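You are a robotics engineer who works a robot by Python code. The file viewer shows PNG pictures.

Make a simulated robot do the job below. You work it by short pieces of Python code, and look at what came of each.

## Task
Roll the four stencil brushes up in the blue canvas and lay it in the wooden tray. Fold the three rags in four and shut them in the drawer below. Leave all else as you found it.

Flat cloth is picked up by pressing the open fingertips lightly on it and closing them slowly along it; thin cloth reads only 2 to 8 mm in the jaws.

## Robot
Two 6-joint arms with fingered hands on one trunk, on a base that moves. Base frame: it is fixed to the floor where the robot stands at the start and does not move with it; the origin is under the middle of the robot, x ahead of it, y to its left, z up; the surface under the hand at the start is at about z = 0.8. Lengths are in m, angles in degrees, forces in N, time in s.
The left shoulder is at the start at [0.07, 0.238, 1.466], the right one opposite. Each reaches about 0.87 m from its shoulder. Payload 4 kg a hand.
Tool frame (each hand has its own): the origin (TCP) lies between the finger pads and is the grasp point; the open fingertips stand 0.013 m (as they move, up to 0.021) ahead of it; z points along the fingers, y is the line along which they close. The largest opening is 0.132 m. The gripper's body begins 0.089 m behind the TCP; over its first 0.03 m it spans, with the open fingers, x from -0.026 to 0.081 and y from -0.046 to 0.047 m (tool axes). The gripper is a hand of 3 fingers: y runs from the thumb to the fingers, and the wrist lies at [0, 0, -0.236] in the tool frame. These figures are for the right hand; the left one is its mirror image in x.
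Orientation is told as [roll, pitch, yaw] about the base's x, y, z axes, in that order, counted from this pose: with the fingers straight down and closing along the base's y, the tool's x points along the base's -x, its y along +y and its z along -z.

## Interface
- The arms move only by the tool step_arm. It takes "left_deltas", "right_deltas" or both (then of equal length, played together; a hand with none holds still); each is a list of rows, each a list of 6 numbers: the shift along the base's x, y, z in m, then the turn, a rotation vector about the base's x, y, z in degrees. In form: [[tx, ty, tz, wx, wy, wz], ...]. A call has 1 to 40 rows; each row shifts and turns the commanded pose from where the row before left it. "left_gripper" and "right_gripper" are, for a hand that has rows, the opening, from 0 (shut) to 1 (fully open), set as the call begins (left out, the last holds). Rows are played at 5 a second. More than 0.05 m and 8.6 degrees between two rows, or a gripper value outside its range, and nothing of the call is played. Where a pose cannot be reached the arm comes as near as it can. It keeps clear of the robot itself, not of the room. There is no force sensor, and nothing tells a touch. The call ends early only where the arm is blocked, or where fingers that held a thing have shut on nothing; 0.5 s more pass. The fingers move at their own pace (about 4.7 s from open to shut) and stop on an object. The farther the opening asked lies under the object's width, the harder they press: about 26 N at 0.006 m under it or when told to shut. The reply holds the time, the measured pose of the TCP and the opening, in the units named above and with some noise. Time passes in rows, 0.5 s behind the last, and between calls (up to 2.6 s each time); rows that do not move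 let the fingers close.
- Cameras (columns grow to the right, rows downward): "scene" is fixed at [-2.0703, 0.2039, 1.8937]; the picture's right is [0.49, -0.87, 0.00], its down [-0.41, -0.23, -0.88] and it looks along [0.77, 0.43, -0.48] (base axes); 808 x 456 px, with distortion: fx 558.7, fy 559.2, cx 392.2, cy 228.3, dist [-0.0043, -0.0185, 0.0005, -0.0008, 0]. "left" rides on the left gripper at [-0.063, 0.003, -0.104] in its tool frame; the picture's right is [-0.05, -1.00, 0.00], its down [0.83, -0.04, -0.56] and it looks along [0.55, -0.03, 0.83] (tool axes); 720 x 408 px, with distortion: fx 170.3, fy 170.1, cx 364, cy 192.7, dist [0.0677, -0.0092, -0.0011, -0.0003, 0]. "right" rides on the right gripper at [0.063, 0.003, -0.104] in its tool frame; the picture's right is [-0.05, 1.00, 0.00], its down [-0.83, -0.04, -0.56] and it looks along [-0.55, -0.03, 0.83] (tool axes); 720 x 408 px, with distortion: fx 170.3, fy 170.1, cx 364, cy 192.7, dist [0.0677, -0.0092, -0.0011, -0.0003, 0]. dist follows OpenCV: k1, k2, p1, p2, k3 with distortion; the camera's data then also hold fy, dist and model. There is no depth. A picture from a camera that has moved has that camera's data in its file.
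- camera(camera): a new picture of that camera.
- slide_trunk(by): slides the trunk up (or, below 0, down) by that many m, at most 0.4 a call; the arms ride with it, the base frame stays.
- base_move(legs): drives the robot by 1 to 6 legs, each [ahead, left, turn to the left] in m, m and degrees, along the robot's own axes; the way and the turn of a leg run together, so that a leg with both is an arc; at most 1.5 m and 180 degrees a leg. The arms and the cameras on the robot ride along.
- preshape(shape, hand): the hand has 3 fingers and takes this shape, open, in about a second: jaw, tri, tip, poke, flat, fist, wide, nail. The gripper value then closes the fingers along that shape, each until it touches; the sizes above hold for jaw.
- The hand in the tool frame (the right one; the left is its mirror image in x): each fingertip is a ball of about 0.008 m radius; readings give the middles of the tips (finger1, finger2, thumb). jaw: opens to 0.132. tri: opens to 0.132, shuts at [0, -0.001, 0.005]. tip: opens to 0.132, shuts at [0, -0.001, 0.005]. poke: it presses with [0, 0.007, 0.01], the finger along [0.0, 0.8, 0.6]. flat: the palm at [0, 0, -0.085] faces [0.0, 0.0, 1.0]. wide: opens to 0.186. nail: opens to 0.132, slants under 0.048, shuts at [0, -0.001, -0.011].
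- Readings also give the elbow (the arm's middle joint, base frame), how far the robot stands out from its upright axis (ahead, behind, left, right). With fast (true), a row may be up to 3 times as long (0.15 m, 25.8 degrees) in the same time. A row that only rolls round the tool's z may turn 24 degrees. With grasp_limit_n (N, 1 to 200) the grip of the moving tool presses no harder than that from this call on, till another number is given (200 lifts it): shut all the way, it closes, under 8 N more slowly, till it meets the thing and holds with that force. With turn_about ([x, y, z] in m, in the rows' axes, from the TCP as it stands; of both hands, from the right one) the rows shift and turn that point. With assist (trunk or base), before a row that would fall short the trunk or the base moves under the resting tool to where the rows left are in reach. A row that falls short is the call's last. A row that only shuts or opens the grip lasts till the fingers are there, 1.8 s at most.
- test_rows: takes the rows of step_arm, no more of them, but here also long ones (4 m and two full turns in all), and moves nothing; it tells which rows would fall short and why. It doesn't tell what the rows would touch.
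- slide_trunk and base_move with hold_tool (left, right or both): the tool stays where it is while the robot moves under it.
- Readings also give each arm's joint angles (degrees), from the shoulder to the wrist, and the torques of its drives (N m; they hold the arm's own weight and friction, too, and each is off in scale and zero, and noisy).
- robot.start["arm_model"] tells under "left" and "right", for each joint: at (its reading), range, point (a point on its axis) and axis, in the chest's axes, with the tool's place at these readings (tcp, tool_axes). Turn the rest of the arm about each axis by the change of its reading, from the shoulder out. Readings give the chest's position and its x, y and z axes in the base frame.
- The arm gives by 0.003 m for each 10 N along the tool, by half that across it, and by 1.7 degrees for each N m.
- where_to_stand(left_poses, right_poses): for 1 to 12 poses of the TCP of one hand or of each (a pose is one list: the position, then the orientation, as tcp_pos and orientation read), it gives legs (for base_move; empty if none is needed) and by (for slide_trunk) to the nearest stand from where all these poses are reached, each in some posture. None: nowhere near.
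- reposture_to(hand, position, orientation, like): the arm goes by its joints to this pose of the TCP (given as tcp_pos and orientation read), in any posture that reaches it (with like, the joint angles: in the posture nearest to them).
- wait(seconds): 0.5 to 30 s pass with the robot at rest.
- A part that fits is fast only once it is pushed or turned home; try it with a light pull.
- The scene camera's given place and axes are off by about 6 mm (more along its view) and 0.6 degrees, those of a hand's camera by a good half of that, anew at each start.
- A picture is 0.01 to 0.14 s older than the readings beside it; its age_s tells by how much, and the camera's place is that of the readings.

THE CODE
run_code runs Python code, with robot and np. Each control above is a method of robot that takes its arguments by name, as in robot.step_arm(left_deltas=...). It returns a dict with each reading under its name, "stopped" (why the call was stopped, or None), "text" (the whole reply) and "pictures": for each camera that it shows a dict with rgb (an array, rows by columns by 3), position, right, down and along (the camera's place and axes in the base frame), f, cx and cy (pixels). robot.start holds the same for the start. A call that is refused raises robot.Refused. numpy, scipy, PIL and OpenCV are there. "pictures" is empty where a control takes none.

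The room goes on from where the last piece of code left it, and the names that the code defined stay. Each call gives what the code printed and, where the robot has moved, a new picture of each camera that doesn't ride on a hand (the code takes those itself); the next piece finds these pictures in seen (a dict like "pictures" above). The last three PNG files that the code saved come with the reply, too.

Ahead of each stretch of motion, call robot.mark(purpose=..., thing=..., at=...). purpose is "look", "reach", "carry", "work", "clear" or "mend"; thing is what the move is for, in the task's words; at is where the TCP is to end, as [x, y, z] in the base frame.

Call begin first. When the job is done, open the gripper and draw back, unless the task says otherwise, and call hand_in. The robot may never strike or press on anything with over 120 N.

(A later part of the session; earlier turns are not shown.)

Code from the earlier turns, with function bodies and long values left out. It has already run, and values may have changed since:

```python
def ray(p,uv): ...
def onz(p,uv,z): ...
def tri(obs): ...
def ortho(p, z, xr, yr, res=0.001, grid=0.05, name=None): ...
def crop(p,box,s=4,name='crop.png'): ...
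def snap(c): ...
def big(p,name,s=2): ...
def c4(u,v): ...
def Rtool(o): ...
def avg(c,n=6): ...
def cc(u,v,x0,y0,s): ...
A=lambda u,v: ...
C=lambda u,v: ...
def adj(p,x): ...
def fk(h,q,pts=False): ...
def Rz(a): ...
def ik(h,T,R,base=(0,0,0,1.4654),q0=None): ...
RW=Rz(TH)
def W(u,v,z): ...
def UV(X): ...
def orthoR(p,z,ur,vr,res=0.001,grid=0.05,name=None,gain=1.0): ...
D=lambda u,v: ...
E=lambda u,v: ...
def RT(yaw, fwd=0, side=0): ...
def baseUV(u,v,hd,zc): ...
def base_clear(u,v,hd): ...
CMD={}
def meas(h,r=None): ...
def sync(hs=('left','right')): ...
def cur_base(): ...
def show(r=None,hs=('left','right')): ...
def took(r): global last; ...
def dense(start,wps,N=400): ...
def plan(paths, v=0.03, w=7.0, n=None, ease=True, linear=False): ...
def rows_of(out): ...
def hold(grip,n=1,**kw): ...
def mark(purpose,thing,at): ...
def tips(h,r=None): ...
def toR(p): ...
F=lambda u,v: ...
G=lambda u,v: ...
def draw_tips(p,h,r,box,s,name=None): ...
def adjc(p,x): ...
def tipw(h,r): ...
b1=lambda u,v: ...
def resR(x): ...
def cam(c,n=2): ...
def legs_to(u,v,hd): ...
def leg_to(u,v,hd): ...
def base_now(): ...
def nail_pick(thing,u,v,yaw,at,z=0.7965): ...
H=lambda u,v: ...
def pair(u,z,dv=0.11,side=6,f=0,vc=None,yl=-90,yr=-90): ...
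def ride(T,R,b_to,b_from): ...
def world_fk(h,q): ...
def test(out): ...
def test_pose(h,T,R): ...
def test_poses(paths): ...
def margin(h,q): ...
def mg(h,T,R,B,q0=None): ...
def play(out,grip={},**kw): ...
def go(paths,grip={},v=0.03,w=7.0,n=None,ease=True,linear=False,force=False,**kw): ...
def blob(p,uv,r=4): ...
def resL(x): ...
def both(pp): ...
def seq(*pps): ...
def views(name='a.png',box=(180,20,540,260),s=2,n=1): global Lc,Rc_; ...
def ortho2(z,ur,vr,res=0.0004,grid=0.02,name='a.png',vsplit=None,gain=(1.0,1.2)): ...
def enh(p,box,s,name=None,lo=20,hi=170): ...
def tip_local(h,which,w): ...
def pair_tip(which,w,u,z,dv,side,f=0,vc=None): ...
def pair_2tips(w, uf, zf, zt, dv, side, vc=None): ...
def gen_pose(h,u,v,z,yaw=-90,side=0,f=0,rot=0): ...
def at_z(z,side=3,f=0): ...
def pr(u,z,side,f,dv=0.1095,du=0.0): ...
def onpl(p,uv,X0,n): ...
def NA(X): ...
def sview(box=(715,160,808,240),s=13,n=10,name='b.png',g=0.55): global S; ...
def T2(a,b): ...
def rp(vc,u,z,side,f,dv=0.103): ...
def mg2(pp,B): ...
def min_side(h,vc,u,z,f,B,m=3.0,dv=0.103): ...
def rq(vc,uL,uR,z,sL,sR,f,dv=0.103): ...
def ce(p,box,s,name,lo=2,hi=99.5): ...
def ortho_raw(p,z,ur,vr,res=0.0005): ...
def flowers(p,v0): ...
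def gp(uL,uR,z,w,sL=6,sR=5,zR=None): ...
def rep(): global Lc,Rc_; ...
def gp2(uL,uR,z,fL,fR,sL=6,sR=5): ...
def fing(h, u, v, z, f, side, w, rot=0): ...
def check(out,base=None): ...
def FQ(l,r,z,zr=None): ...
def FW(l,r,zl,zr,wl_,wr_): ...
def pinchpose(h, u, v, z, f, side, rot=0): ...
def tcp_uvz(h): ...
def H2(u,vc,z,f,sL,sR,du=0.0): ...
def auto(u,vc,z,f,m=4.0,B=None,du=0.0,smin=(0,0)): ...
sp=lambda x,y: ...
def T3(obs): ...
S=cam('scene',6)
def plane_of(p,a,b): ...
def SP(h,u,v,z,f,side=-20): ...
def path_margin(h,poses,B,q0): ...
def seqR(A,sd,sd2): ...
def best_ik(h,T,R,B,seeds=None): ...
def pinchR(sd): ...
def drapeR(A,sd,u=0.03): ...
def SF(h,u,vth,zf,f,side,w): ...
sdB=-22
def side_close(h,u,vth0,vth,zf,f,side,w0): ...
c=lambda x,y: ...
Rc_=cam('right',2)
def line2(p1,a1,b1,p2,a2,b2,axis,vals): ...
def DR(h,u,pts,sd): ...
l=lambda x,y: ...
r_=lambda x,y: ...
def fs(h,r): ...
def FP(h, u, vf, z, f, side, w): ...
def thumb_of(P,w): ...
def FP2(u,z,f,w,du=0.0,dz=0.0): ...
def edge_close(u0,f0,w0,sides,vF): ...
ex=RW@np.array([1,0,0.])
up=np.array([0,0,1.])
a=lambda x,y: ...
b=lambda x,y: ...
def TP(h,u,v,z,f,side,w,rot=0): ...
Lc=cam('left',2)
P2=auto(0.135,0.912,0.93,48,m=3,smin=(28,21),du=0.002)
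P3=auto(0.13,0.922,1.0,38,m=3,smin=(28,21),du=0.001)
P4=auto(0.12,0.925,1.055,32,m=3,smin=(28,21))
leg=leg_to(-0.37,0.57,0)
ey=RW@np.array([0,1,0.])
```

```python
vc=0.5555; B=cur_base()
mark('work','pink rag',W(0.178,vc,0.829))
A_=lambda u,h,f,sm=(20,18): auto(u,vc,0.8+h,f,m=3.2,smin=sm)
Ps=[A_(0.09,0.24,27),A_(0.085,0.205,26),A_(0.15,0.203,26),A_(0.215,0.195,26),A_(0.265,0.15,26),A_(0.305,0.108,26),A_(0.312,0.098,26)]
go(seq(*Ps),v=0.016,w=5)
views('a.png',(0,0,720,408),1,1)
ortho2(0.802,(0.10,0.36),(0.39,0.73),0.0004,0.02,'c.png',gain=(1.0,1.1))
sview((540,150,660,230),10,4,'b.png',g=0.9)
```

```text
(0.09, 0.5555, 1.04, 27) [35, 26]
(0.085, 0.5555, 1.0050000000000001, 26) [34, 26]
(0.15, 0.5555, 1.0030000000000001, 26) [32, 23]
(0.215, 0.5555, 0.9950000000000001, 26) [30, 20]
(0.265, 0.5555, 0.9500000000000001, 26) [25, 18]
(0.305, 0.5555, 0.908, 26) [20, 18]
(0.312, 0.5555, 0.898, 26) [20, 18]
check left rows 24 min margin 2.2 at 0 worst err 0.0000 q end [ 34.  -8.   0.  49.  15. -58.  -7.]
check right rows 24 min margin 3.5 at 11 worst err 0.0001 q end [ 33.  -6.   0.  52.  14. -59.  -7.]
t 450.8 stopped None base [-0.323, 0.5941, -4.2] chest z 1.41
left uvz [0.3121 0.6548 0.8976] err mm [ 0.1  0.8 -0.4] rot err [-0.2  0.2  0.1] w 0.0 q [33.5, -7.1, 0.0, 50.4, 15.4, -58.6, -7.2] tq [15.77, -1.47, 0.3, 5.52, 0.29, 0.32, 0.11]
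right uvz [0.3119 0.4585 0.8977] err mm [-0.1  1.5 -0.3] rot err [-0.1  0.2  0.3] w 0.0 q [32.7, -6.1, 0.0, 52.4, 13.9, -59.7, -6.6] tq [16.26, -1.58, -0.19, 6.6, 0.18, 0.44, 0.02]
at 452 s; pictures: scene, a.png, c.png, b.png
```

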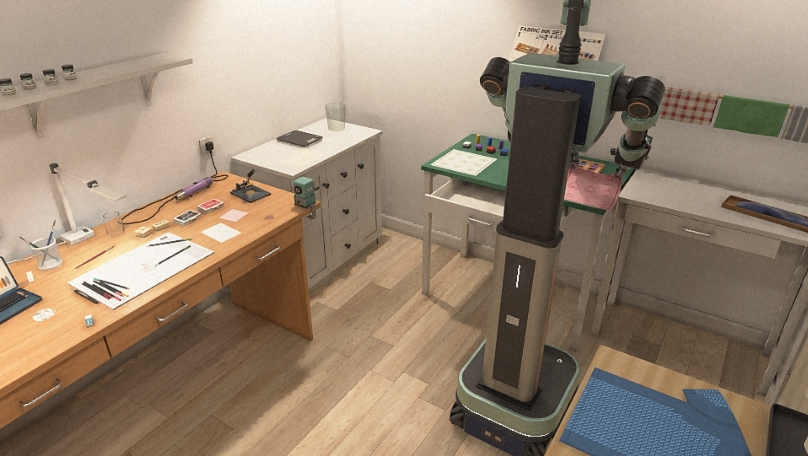

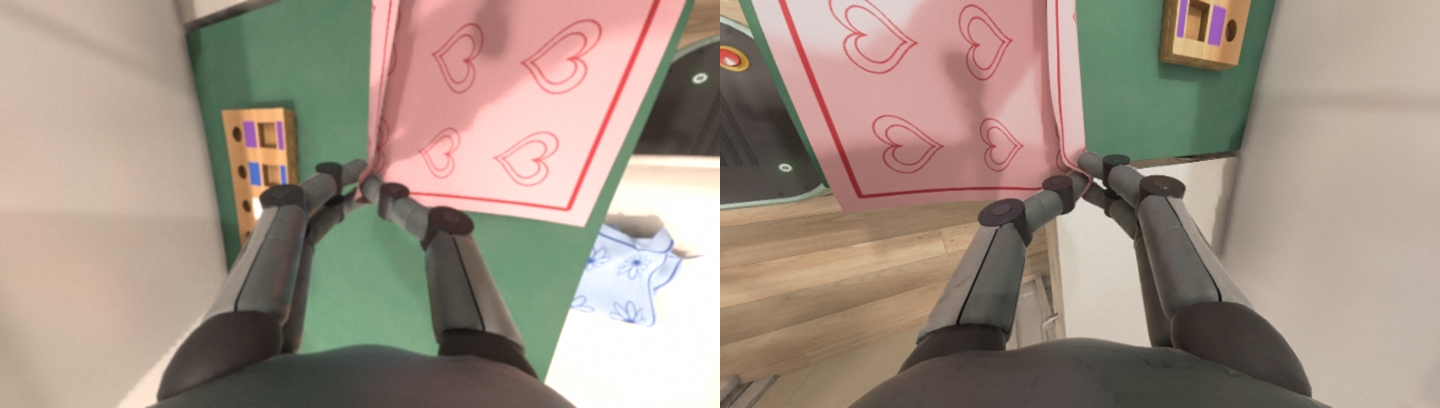

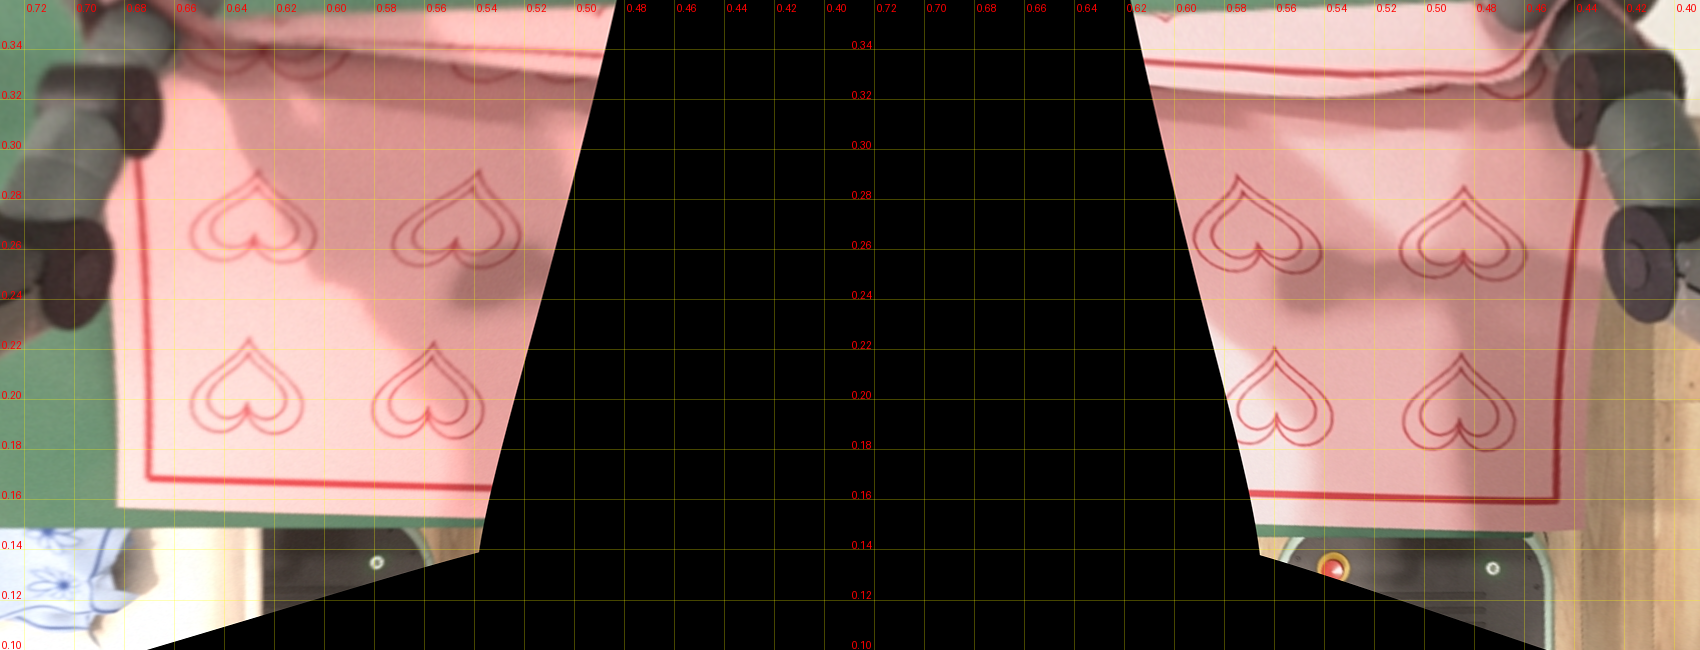

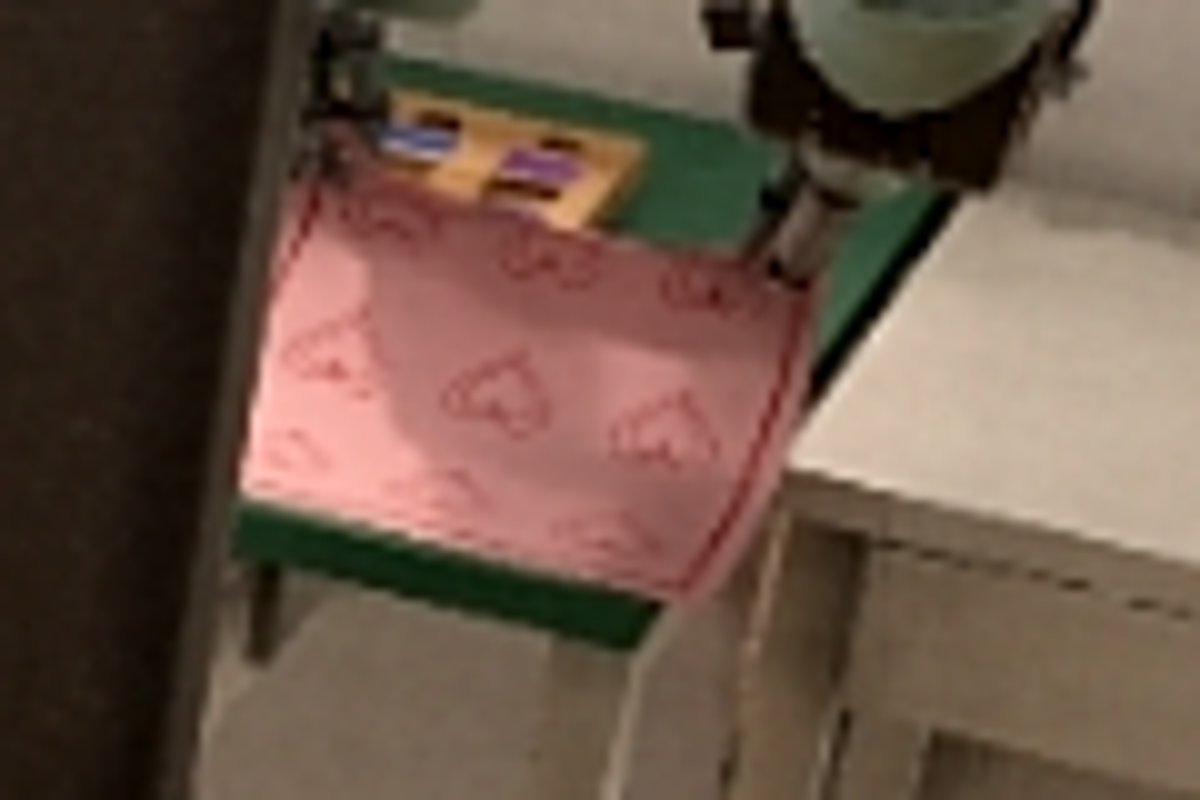

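```python
vc=0.5425
go(both(H2(0.324,vc,0.900,26,22,18,du=-0.004)),v=0.005,ease=False)
views('a.png',(0,0,720,408),1,2)
ortho2(0.802,(0.10,0.36),(0.39,0.73),0.0004,0.02,'c.png',gain=(1.0,1.1))
```

```text
check left rows 5 min margin 6.6 at 0 worst err 0.0001 q end [ 37.  -8.   0.  44.  17. -56.  -9.]
check right rows 5 min margin 11.5 at 0 worst err 0.0001 q end [ 37.  -4.   0.  45.  17. -57.  -8.]
t 454.4 stopped None base [-0.323, 0.5941, -4.2] chest z 1.41
left uvz [0.3195 0.6415 0.8998] err mm [-0.5  0.5 -0.2] rot err [-0.1 -0.1 -0. ] w 0.0 q [35.9, -7.5, 0.0, 46.1, 17.8, -56.7, -8.8] tq [16.07, -1.19, 0.34, 5.68, 0.41, 0.33, 0.05]
right uvz [0.3279 0.4456 0.8997] err mm [-0.1  1.6 -0.3] rot err [-0.1  0.2  0.3] w 0.0 q [36.8, -4.5, 0.0, 46.2, 16.1, -57.8, -8.1] tq [16.72, -0.89, -0.14, 6.68, 0.2, 0.44, 0.04]
at 455 s; pictures: scene, a.png, c.png
```

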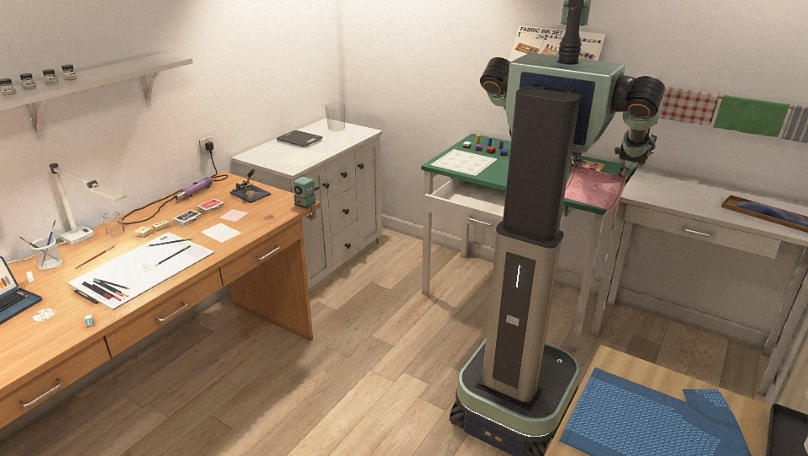

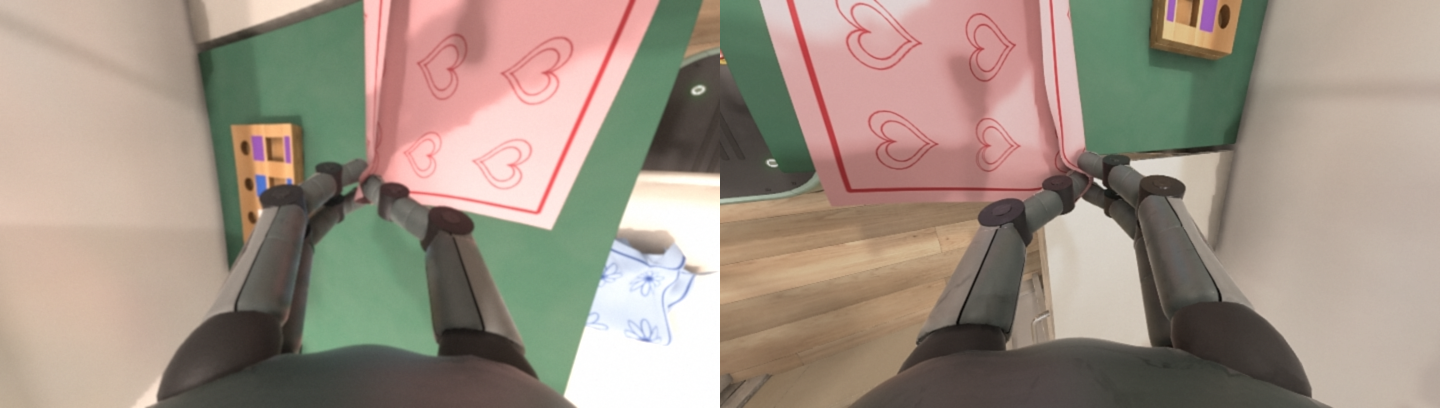

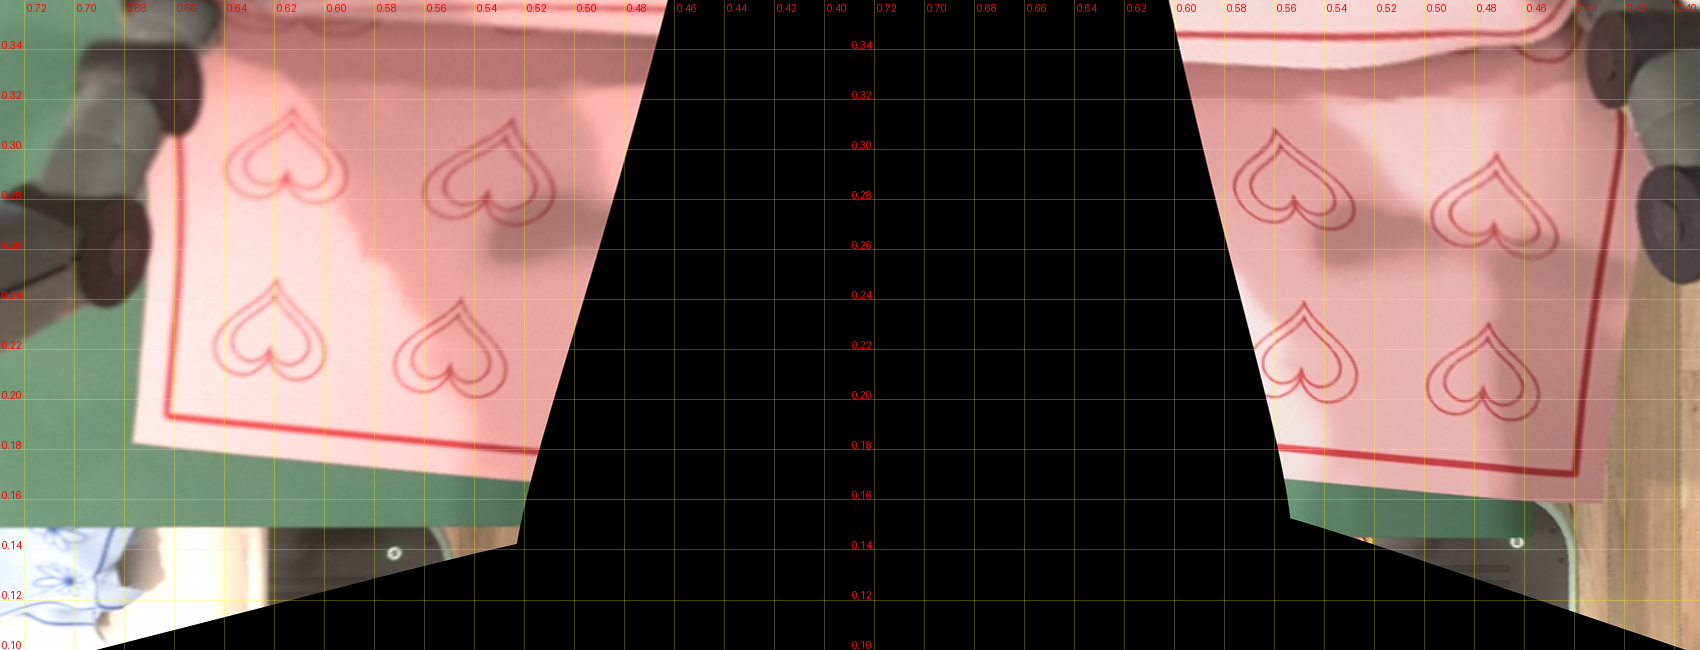

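```python
Ps=[auto(u,v,0.8+h,f,m=3.2,smin=(22,18),du=du) for u,v,h,f,du in [(0.285,0.546,0.092,31,0.004),(0.235,0.549,0.062,41,0.008),(0.186,0.55,0.030,50,0.008)]]
go(seq(*Ps),v=0.014,w=5)
views('a.png',(0,0,720,408),1,2)
ortho2(0.803,(0.10,0.36),(0.39,0.73),0.0004,0.02,'c.png',gain=(1.0,1.1))
sview((540,160,640,230),12,4,'b.png',g=0.9)
```

```text
(0.285, 0.546, 0.892, 31) [23, 18]
(0.235, 0.549, 0.8620000000000001, 41) [27, 18]
(0.186, 0.55, 0.8300000000000001, 50) [28, 18]
check left rows 15 min margin 2.2 at 6 worst err 0.0000 q end [  2.  -6.   0.  69.  48. -33. -48.]
check right rows 15 min margin 5.1 at 12 worst err 0.0000 q end [ -4.  -7.   0.  78.  30. -29. -33.]
t 460.8 stopped None base [-0.323, 0.5941, -4.2] chest z 1.4101
left uvz [0.1932 0.649  0.83  ] err mm [-0.8  0.5 -0. ] rot err [-0.   0.3  0.2] w 0.0 q [1.7, -5.5, 0.0, 70.1, 47.9, -33.5, -47.1] tq [7.39, -1.37, 0.37, 5.98, 0.38, 0.12, 0.15]
right uvz [0.1774 0.4531 0.8302] err mm [-0.6  1.6  0.2] rot err [-0.  -0.1  0.1] w 0.0 q [-4.3, -7.2, 0.0, 78.2, 29.8, -28.6, -32.7] tq [6.96, -1.99, -0.19, 7.04, 0.2, 0.44, 0.08]
at 461 s; pictures: scene, a.png, c.png, b.png
```

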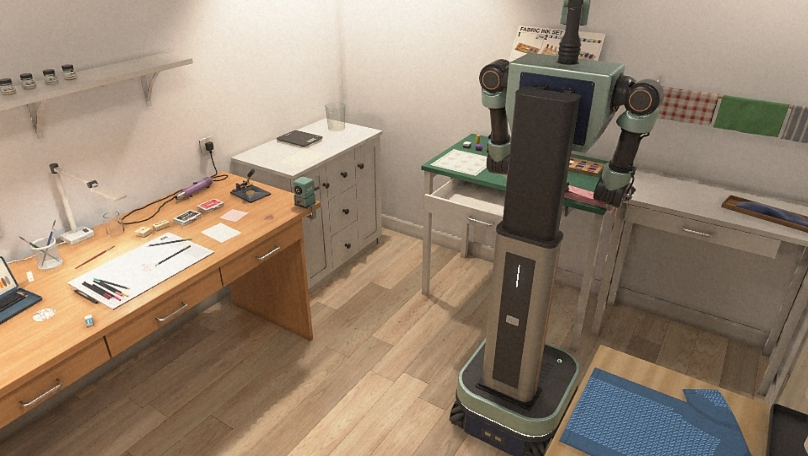

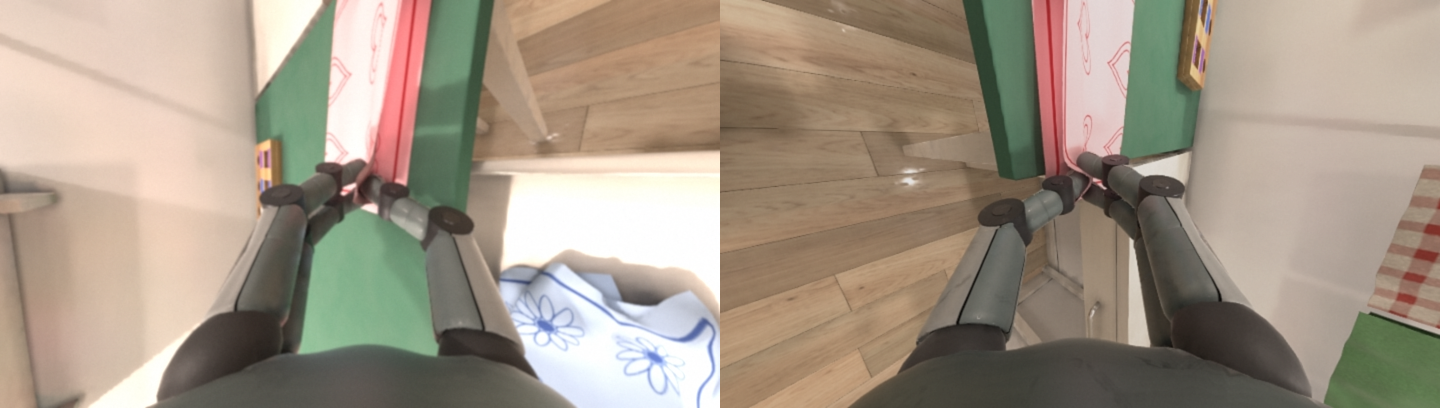

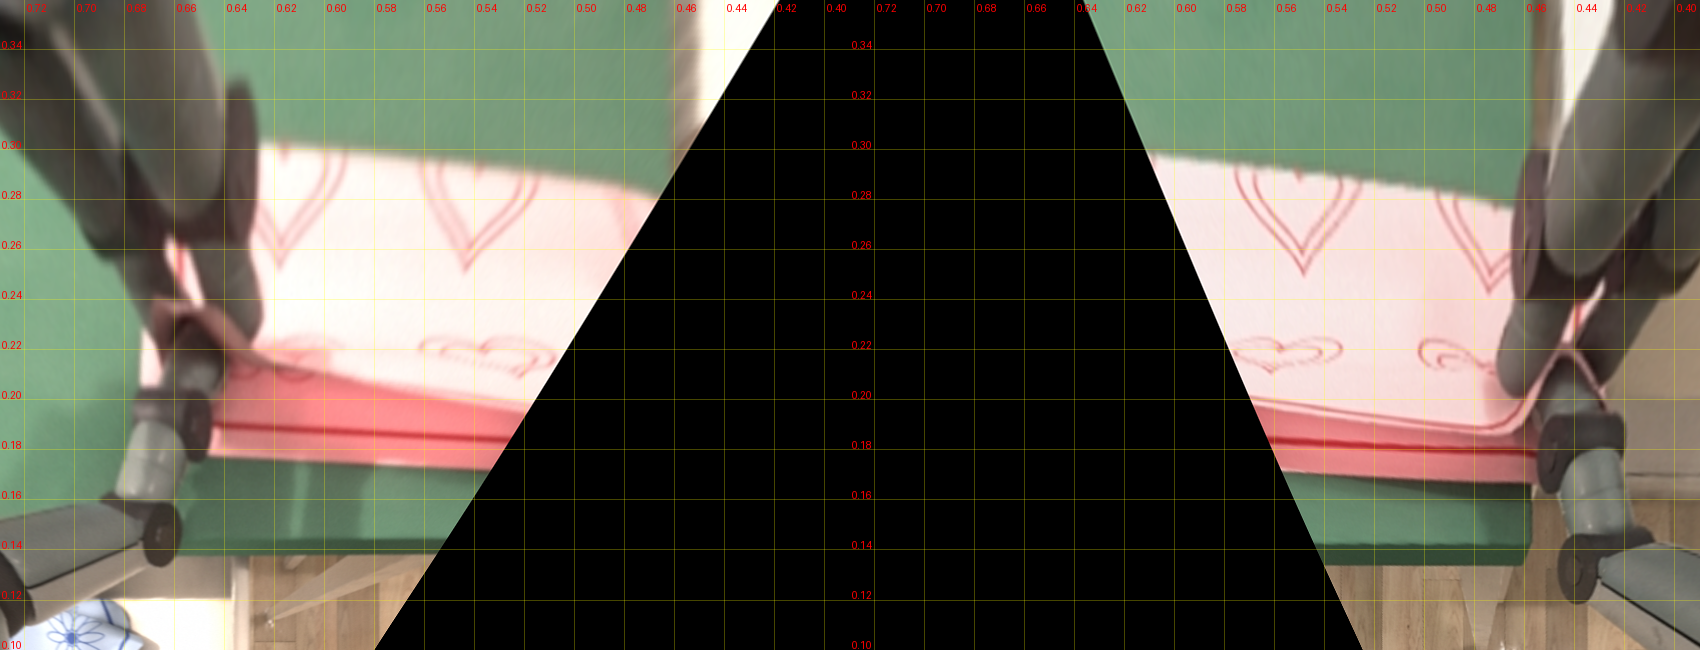

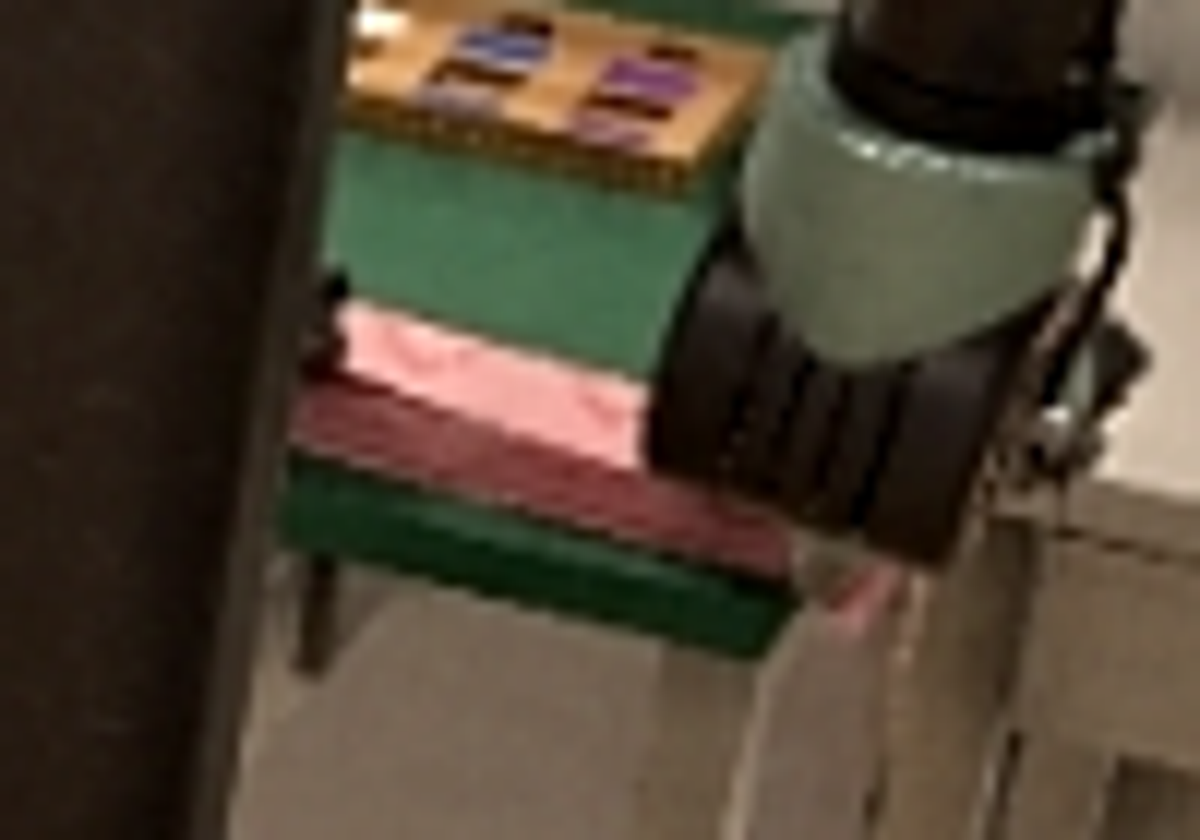

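```python
mark('clear','pink rag',W(0.12,0.55,0.885))
def release2():
    out={h:[(CMD[h][0]+0.001*k*up,CMD[h][1]) for k in (1,2,3,4)] for h in ('left','right')}
    r=play(out,{'left':0.026,'right':0.026}); show(r)
release2()
TL,RL=CMD['left']; TR,RR=CMD['right']
Lp=[(TL-0.03*ex+0.004*up,RL),gen_pose('left',0.13,0.675,0.862,side=27,f=46),gen_pose('left',0.11,0.72,0.91,side=22,f=44),gen_pose('left',0.10,0.755,0.955,side=18,f=42),gen_pose('left',0.10,0.78,0.99,side=16,f=42)]
Rp=[(TR-0.03*ex+0.004*up,RR),gen_pose('right',0.12,0.435,0.865,side=17,f=46,rot=3),gen_pose('right',0.135,0.41,0.905,side=7,f=48,rot=28),gen_pose('right',0.175,0.39,0.935,side=-8,f=55,rot=60),SP('right',0.212,0.38,0.955,65,-22)]
go({'left':Lp,'right':Rp},v=0.016,w=7)
views('a.png',(0,0,720,408),1,2); R1=Rc_
ce(R1,(170,0,400,180),6,'c.png')
sview((540,160,640,230),12,4,'b.png',g=0.9)
```

```text
t 462.4 stopped None base [-0.323, 0.5941, -4.2] chest z 1.4101
left uvz [0.1932 0.6495 0.8344] err mm [-0.8  1.   0.4] rot err [0.  0.4 0.2] w 0.0249 q [1.4, -5.5, 0.0, 71.3, 46.8, -34.2, -45.8] tq [8.26, -1.93, 0.36, 5.65, 0.42, 0.15, 0.13]
right uvz [0.1779 0.4534 0.834 ] err mm [-0.1  1.9 -0. ] rot err [-0.  -0.1  0.1] w 0.0272 q [-4.5, -7.3, 0.0, 79.1, 29.0, -29.3, -31.9] tq [7.31, -1.39, -0.22, 7.0, 0.2, 0.4, 0.08]
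check left rows 18 min margin 3.0 at 2 worst err 0.0001 q end [-18.  13.   0. 124.  25. -62.  -0.]
check right rows 18 min margin 4.5 at 2 worst err 0.0001 q end [  16.   18.    0.   63.   86.  -72. -102.]
t 466.9 stopped None base [-0.323, 0.5941, -4.2] chest z 1.4101
left uvz [0.0992 0.7807 0.9902] err mm [-0.8  0.7  0.2] rot err [-0.4  0.1  0.2] w 0.0249 q [-17.9, 14.9, 0.0, 123.9, 26.5, -62.0, 1.1] tq [3.62, 2.69, 0.32, 5.76, 0.27, 0.52, 0.09]
right uvz [0.2122 0.381  0.9553] err mm [0.2 1.  0.3] rot err [-0.  -0.1  0. ] w 0.0269 q [16.4, 17.4, 0.0, 63.7, 85.4, -71.5, -102.0] tq [11.58, 4.78, -0.18, 6.48, 0.76, -0.04, 0.08]
at 467 s; pictures: scene, a.png, c.png, b.png
```

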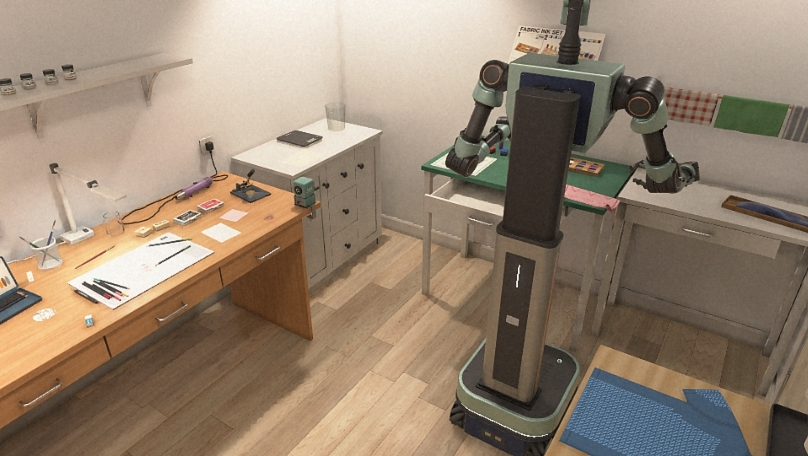

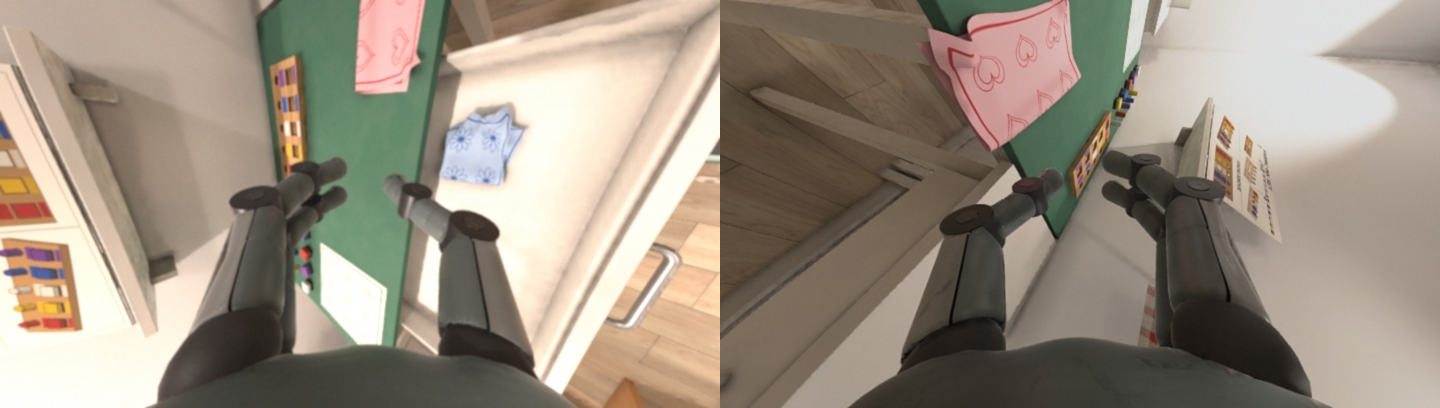

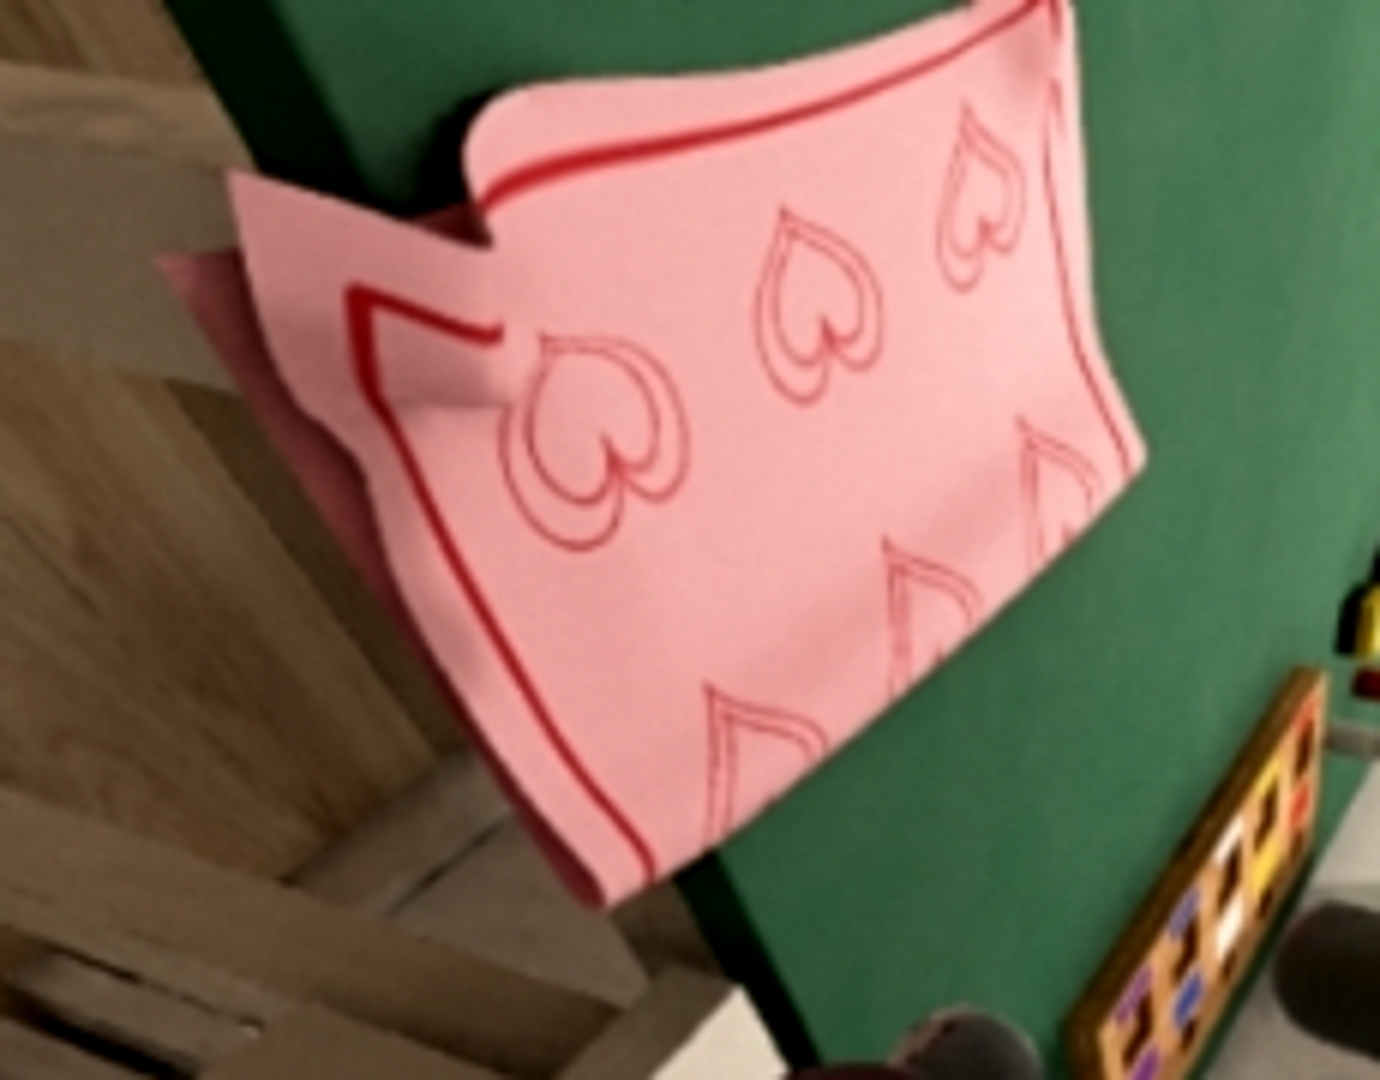

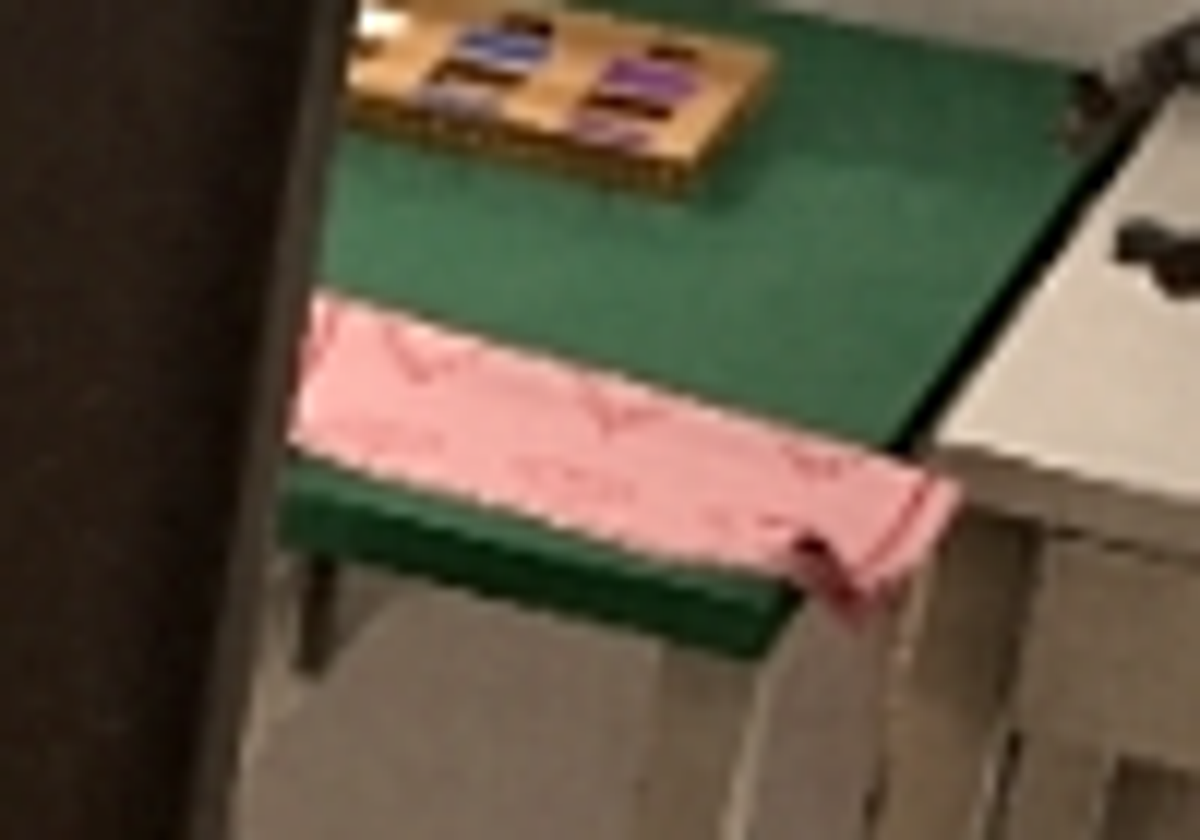

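```python
mark('reach','pink rag',W(0.218,0.445,0.80))
took(robot.slide_trunk(by=-0.125)); sync(); show()
Rc_=cam('right',3); ce(Rc_,(230,40,450,260),5,'b.png')
```

```text
t 469.0 stopped None base [-0.323, 0.5941, -4.2] chest z 1.2852
left uvz [0.0992 0.7811 0.8658] err mm [0. 0. 0.] rot err [0. 0. 0.] w 0.0249 q [-17.8, 15.0, 0.0, 123.9, 26.5, -62.0, 1.2] tq [3.94, 3.66, 0.3, 5.78, 0.3, 0.58, 0.06]
right uvz [0.2116 0.3802 0.8307] err mm [0. 0. 0.] rot err [0. 0. 0.] w 0.0269 q [16.4, 17.5, 0.0, 63.8, 85.4, -71.5, -101.9] tq [11.9, 4.42, -0.16, 6.13, 0.89, 0.04, 0.0]
at 469 s; pictures: scene, b.png
```

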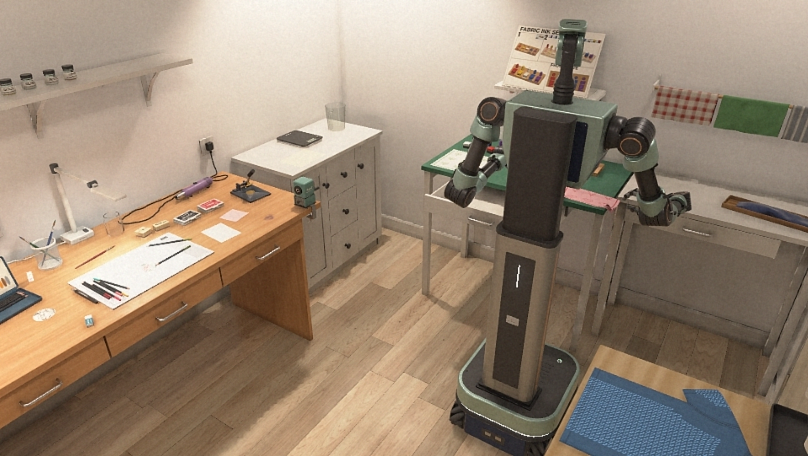

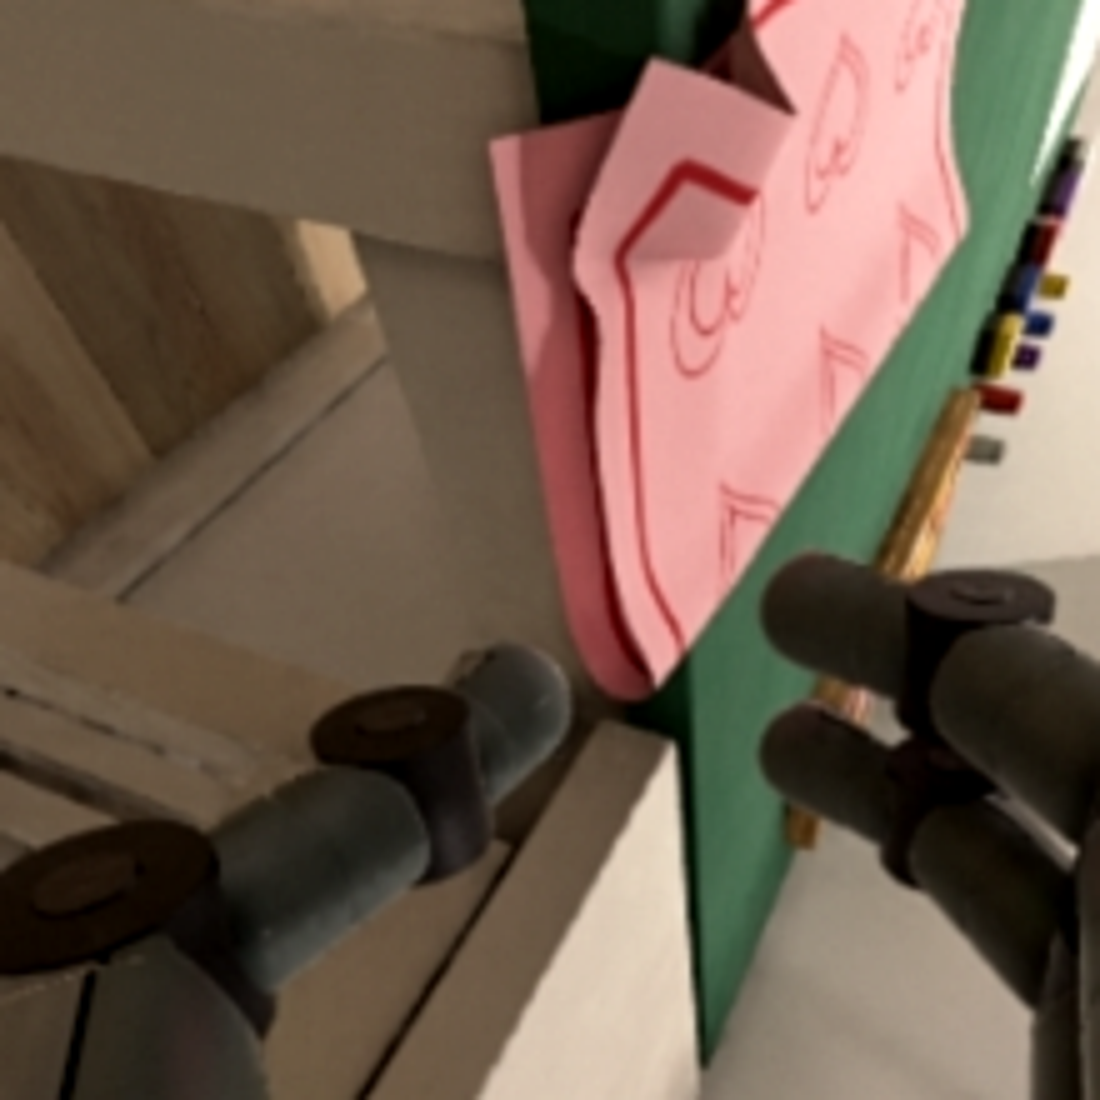

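```python
a=lambda x,y:(170+x/6-.5,y/6-.5); b=lambda x,y:(230+x/5-.5,40+y/5-.5)
for n,p,q in [('bot corner',(155,258),(490,142)),('top corner',(230,172),(655,58)),('crease',(603,908),(655,688)),('line corner',(358,295),(688,170)),('heart notch',(615,465),(722,300)),('heart2',(708,685),(722,487))]:
    print(n,T2((R1,a(*p)),(Rc_,b(*q))))
print('bottom edge',line2(R1,a(155,258),a(500,800),Rc_,b(490,142),b(570,625),0,(0.19,0.218,0.24)))
print('top edge',line2(R1,a(370,490),a(470,720),Rc_,b(598,330),b(603,520),0,(0.205,0.218,0.23)))
```

```text
bot corner (array([0.1663, 0.4285, 0.7855]), [array([-0.1, -0.4]), array([0. , 0.4])])
top corner (array([0.1559, 0.4297, 0.8103]), [array([-0.3, -0.8]), array([-0. ,  0.9])])
crease (array([0.2624, 0.4183, 0.8075]), [array([ 0.3, -1.5]), array([-0.5,  1.7])])
line corner (array([0.1692, 0.4362, 0.8113]), [array([-0.1, -0.4]), array([-0.1,  0.5])])
heart notch (array([0.2051, 0.4728, 0.8014]), [array([0. , 0.4]), array([ 0.1, -0.4])])
heart2 (array([0.2459, 0.4701, 0.8027]), [array([-0. ,  0.3]), array([ 0.1, -0.3])])
bottom edge [array([0.19  , 0.4269, 0.7858]), array([0.218 , 0.4251, 0.7859]), array([0.24  , 0.4238, 0.7859])]
top edge [array([0.205 , 0.4261, 0.7983]), array([0.218 , 0.4227, 0.7987]), array([0.23  , 0.4195, 0.7991])]
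at 469 s; pictures: none, as the robot has not moved
```

```python
uB=0.215
P0=SF('right',uB,0.402,0.826,70,sdB,0.05); P1=SF('right',uB,0.442,0.8155,72,sdB,0.05)
go({'right':[P0,P1]},grip={'right':0.05},v=0.013)
print(tips('right'))
Rc_=cam('right',2); ce(Rc_,(270,80,430,260),5,'a.png')
side_close('right',uB,0.442,0.4445,0.8135,72,sdB,0.05)
Rc_=cam('right',2); ce(Rc_,(290,100,430,260),6,'b.png')
```

```text
check right rows 9 min margin 21.4 at 8 worst err 0.0001 q end [  21.    9.    0.   46.   89.  -69. -115.]
t 471.2 stopped None base [-0.323, 0.5941, -4.2] chest z 1.2851
right uvz [0.2132 0.4498 0.7864] err mm [ 0.   0.9 -0.5] rot err [ 0.2 -0.   0.1] w 0.0501 q [21.1, 9.0, 0.0, 46.3, 89.1, -69.1, -114.9] tq [12.26, 2.32, -0.14, 6.34, 0.71, -0.23, 0.07]
[[0.2046 0.4702 0.8148]
 [0.2264 0.4606 0.8185]
 [0.2143 0.4425 0.7529]]
check right rows 8 min margin 21.2 at 2 worst err 0.0000 q end [  19.   10.    0.   53.   88.  -70. -110.]
t 474.1 stopped None base [-0.323, 0.5941, -4.2] chest z 1.2851
right uvz [0.2127 0.4485 0.7993] err mm [-0.5  3.5 -5.6] rot err [-0.1  0.4  0.1] w 0.0109 q [19.0, 9.5, 0.0, 52.4, 87.9, -69.3, -110.3] tq [16.16, 4.89, -0.24, 9.69, 2.5, -0.81, 0.05]
[[0.202  0.4601 0.8084]
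 [0.2243 0.4486 0.805 ]
 [0.2146 0.4481 0.7823]]
at 474 s; pictures: scene, a.png, b.png
```

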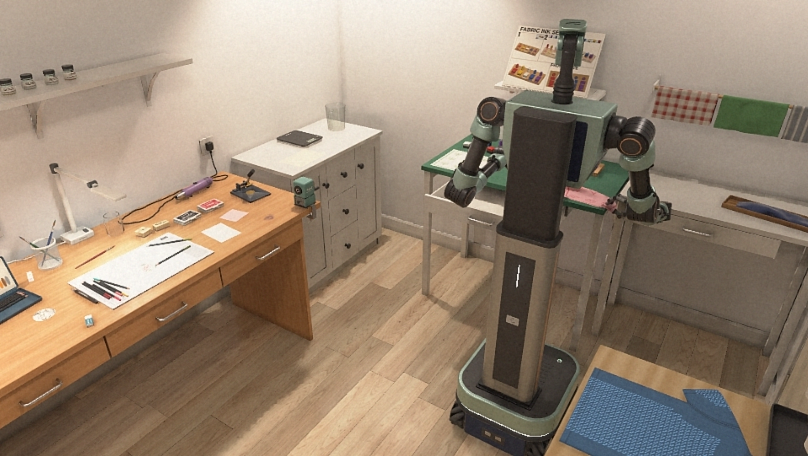

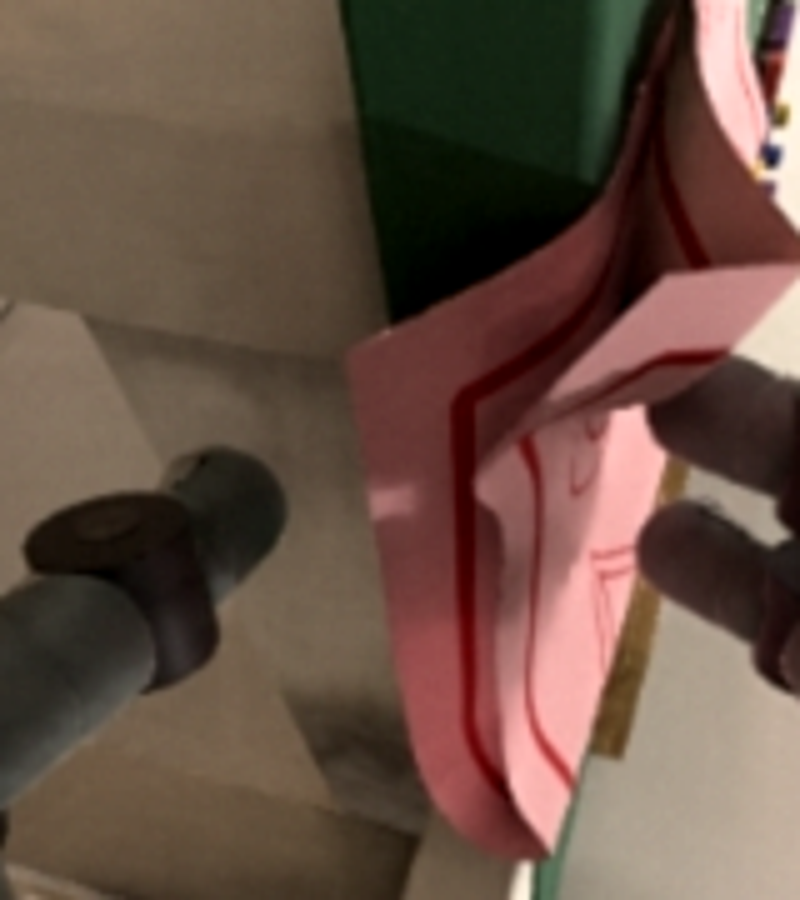

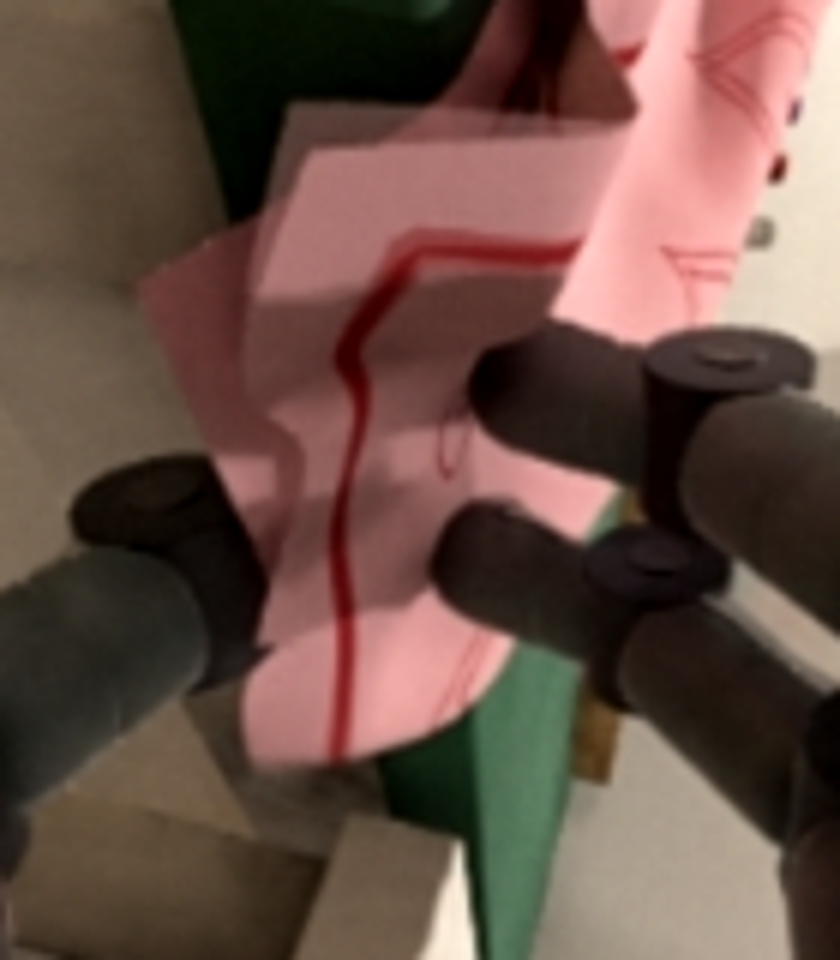

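```python
T,R=CMD['right']
out={'right':[(T-0.002*ey-0.004*up,R),(T-0.004*ey-0.004*up,R),(T-0.005*ey-0.002*up,R),(T-0.004*ey,R)]}
r=play(out); show(r,['right']); print(tips('right'))
Rc_=cam('right',1); ce(Rc_,(290,100,430,260),6,'b.png')
```

```text
t 477.3 stopped None base [-0.323, 0.5941, -4.2] chest z 1.2851
right uvz [0.2132 0.4418 0.8039] err mm [ 0.   0.8 -1. ] rot err [ 0.2 -0.   0.1] w 0.0078 q [19.2, 10.2, 0.0, 52.3, 88.7, -69.8, -110.5] tq [12.89, 2.29, -0.13, 5.89, 0.79, -0.24, 0.05]
[[0.2036 0.454  0.8131]
 [0.2268 0.4462 0.8163]
 [0.2147 0.4416 0.7903]]
at 477 s; pictures: scene, b.png
```

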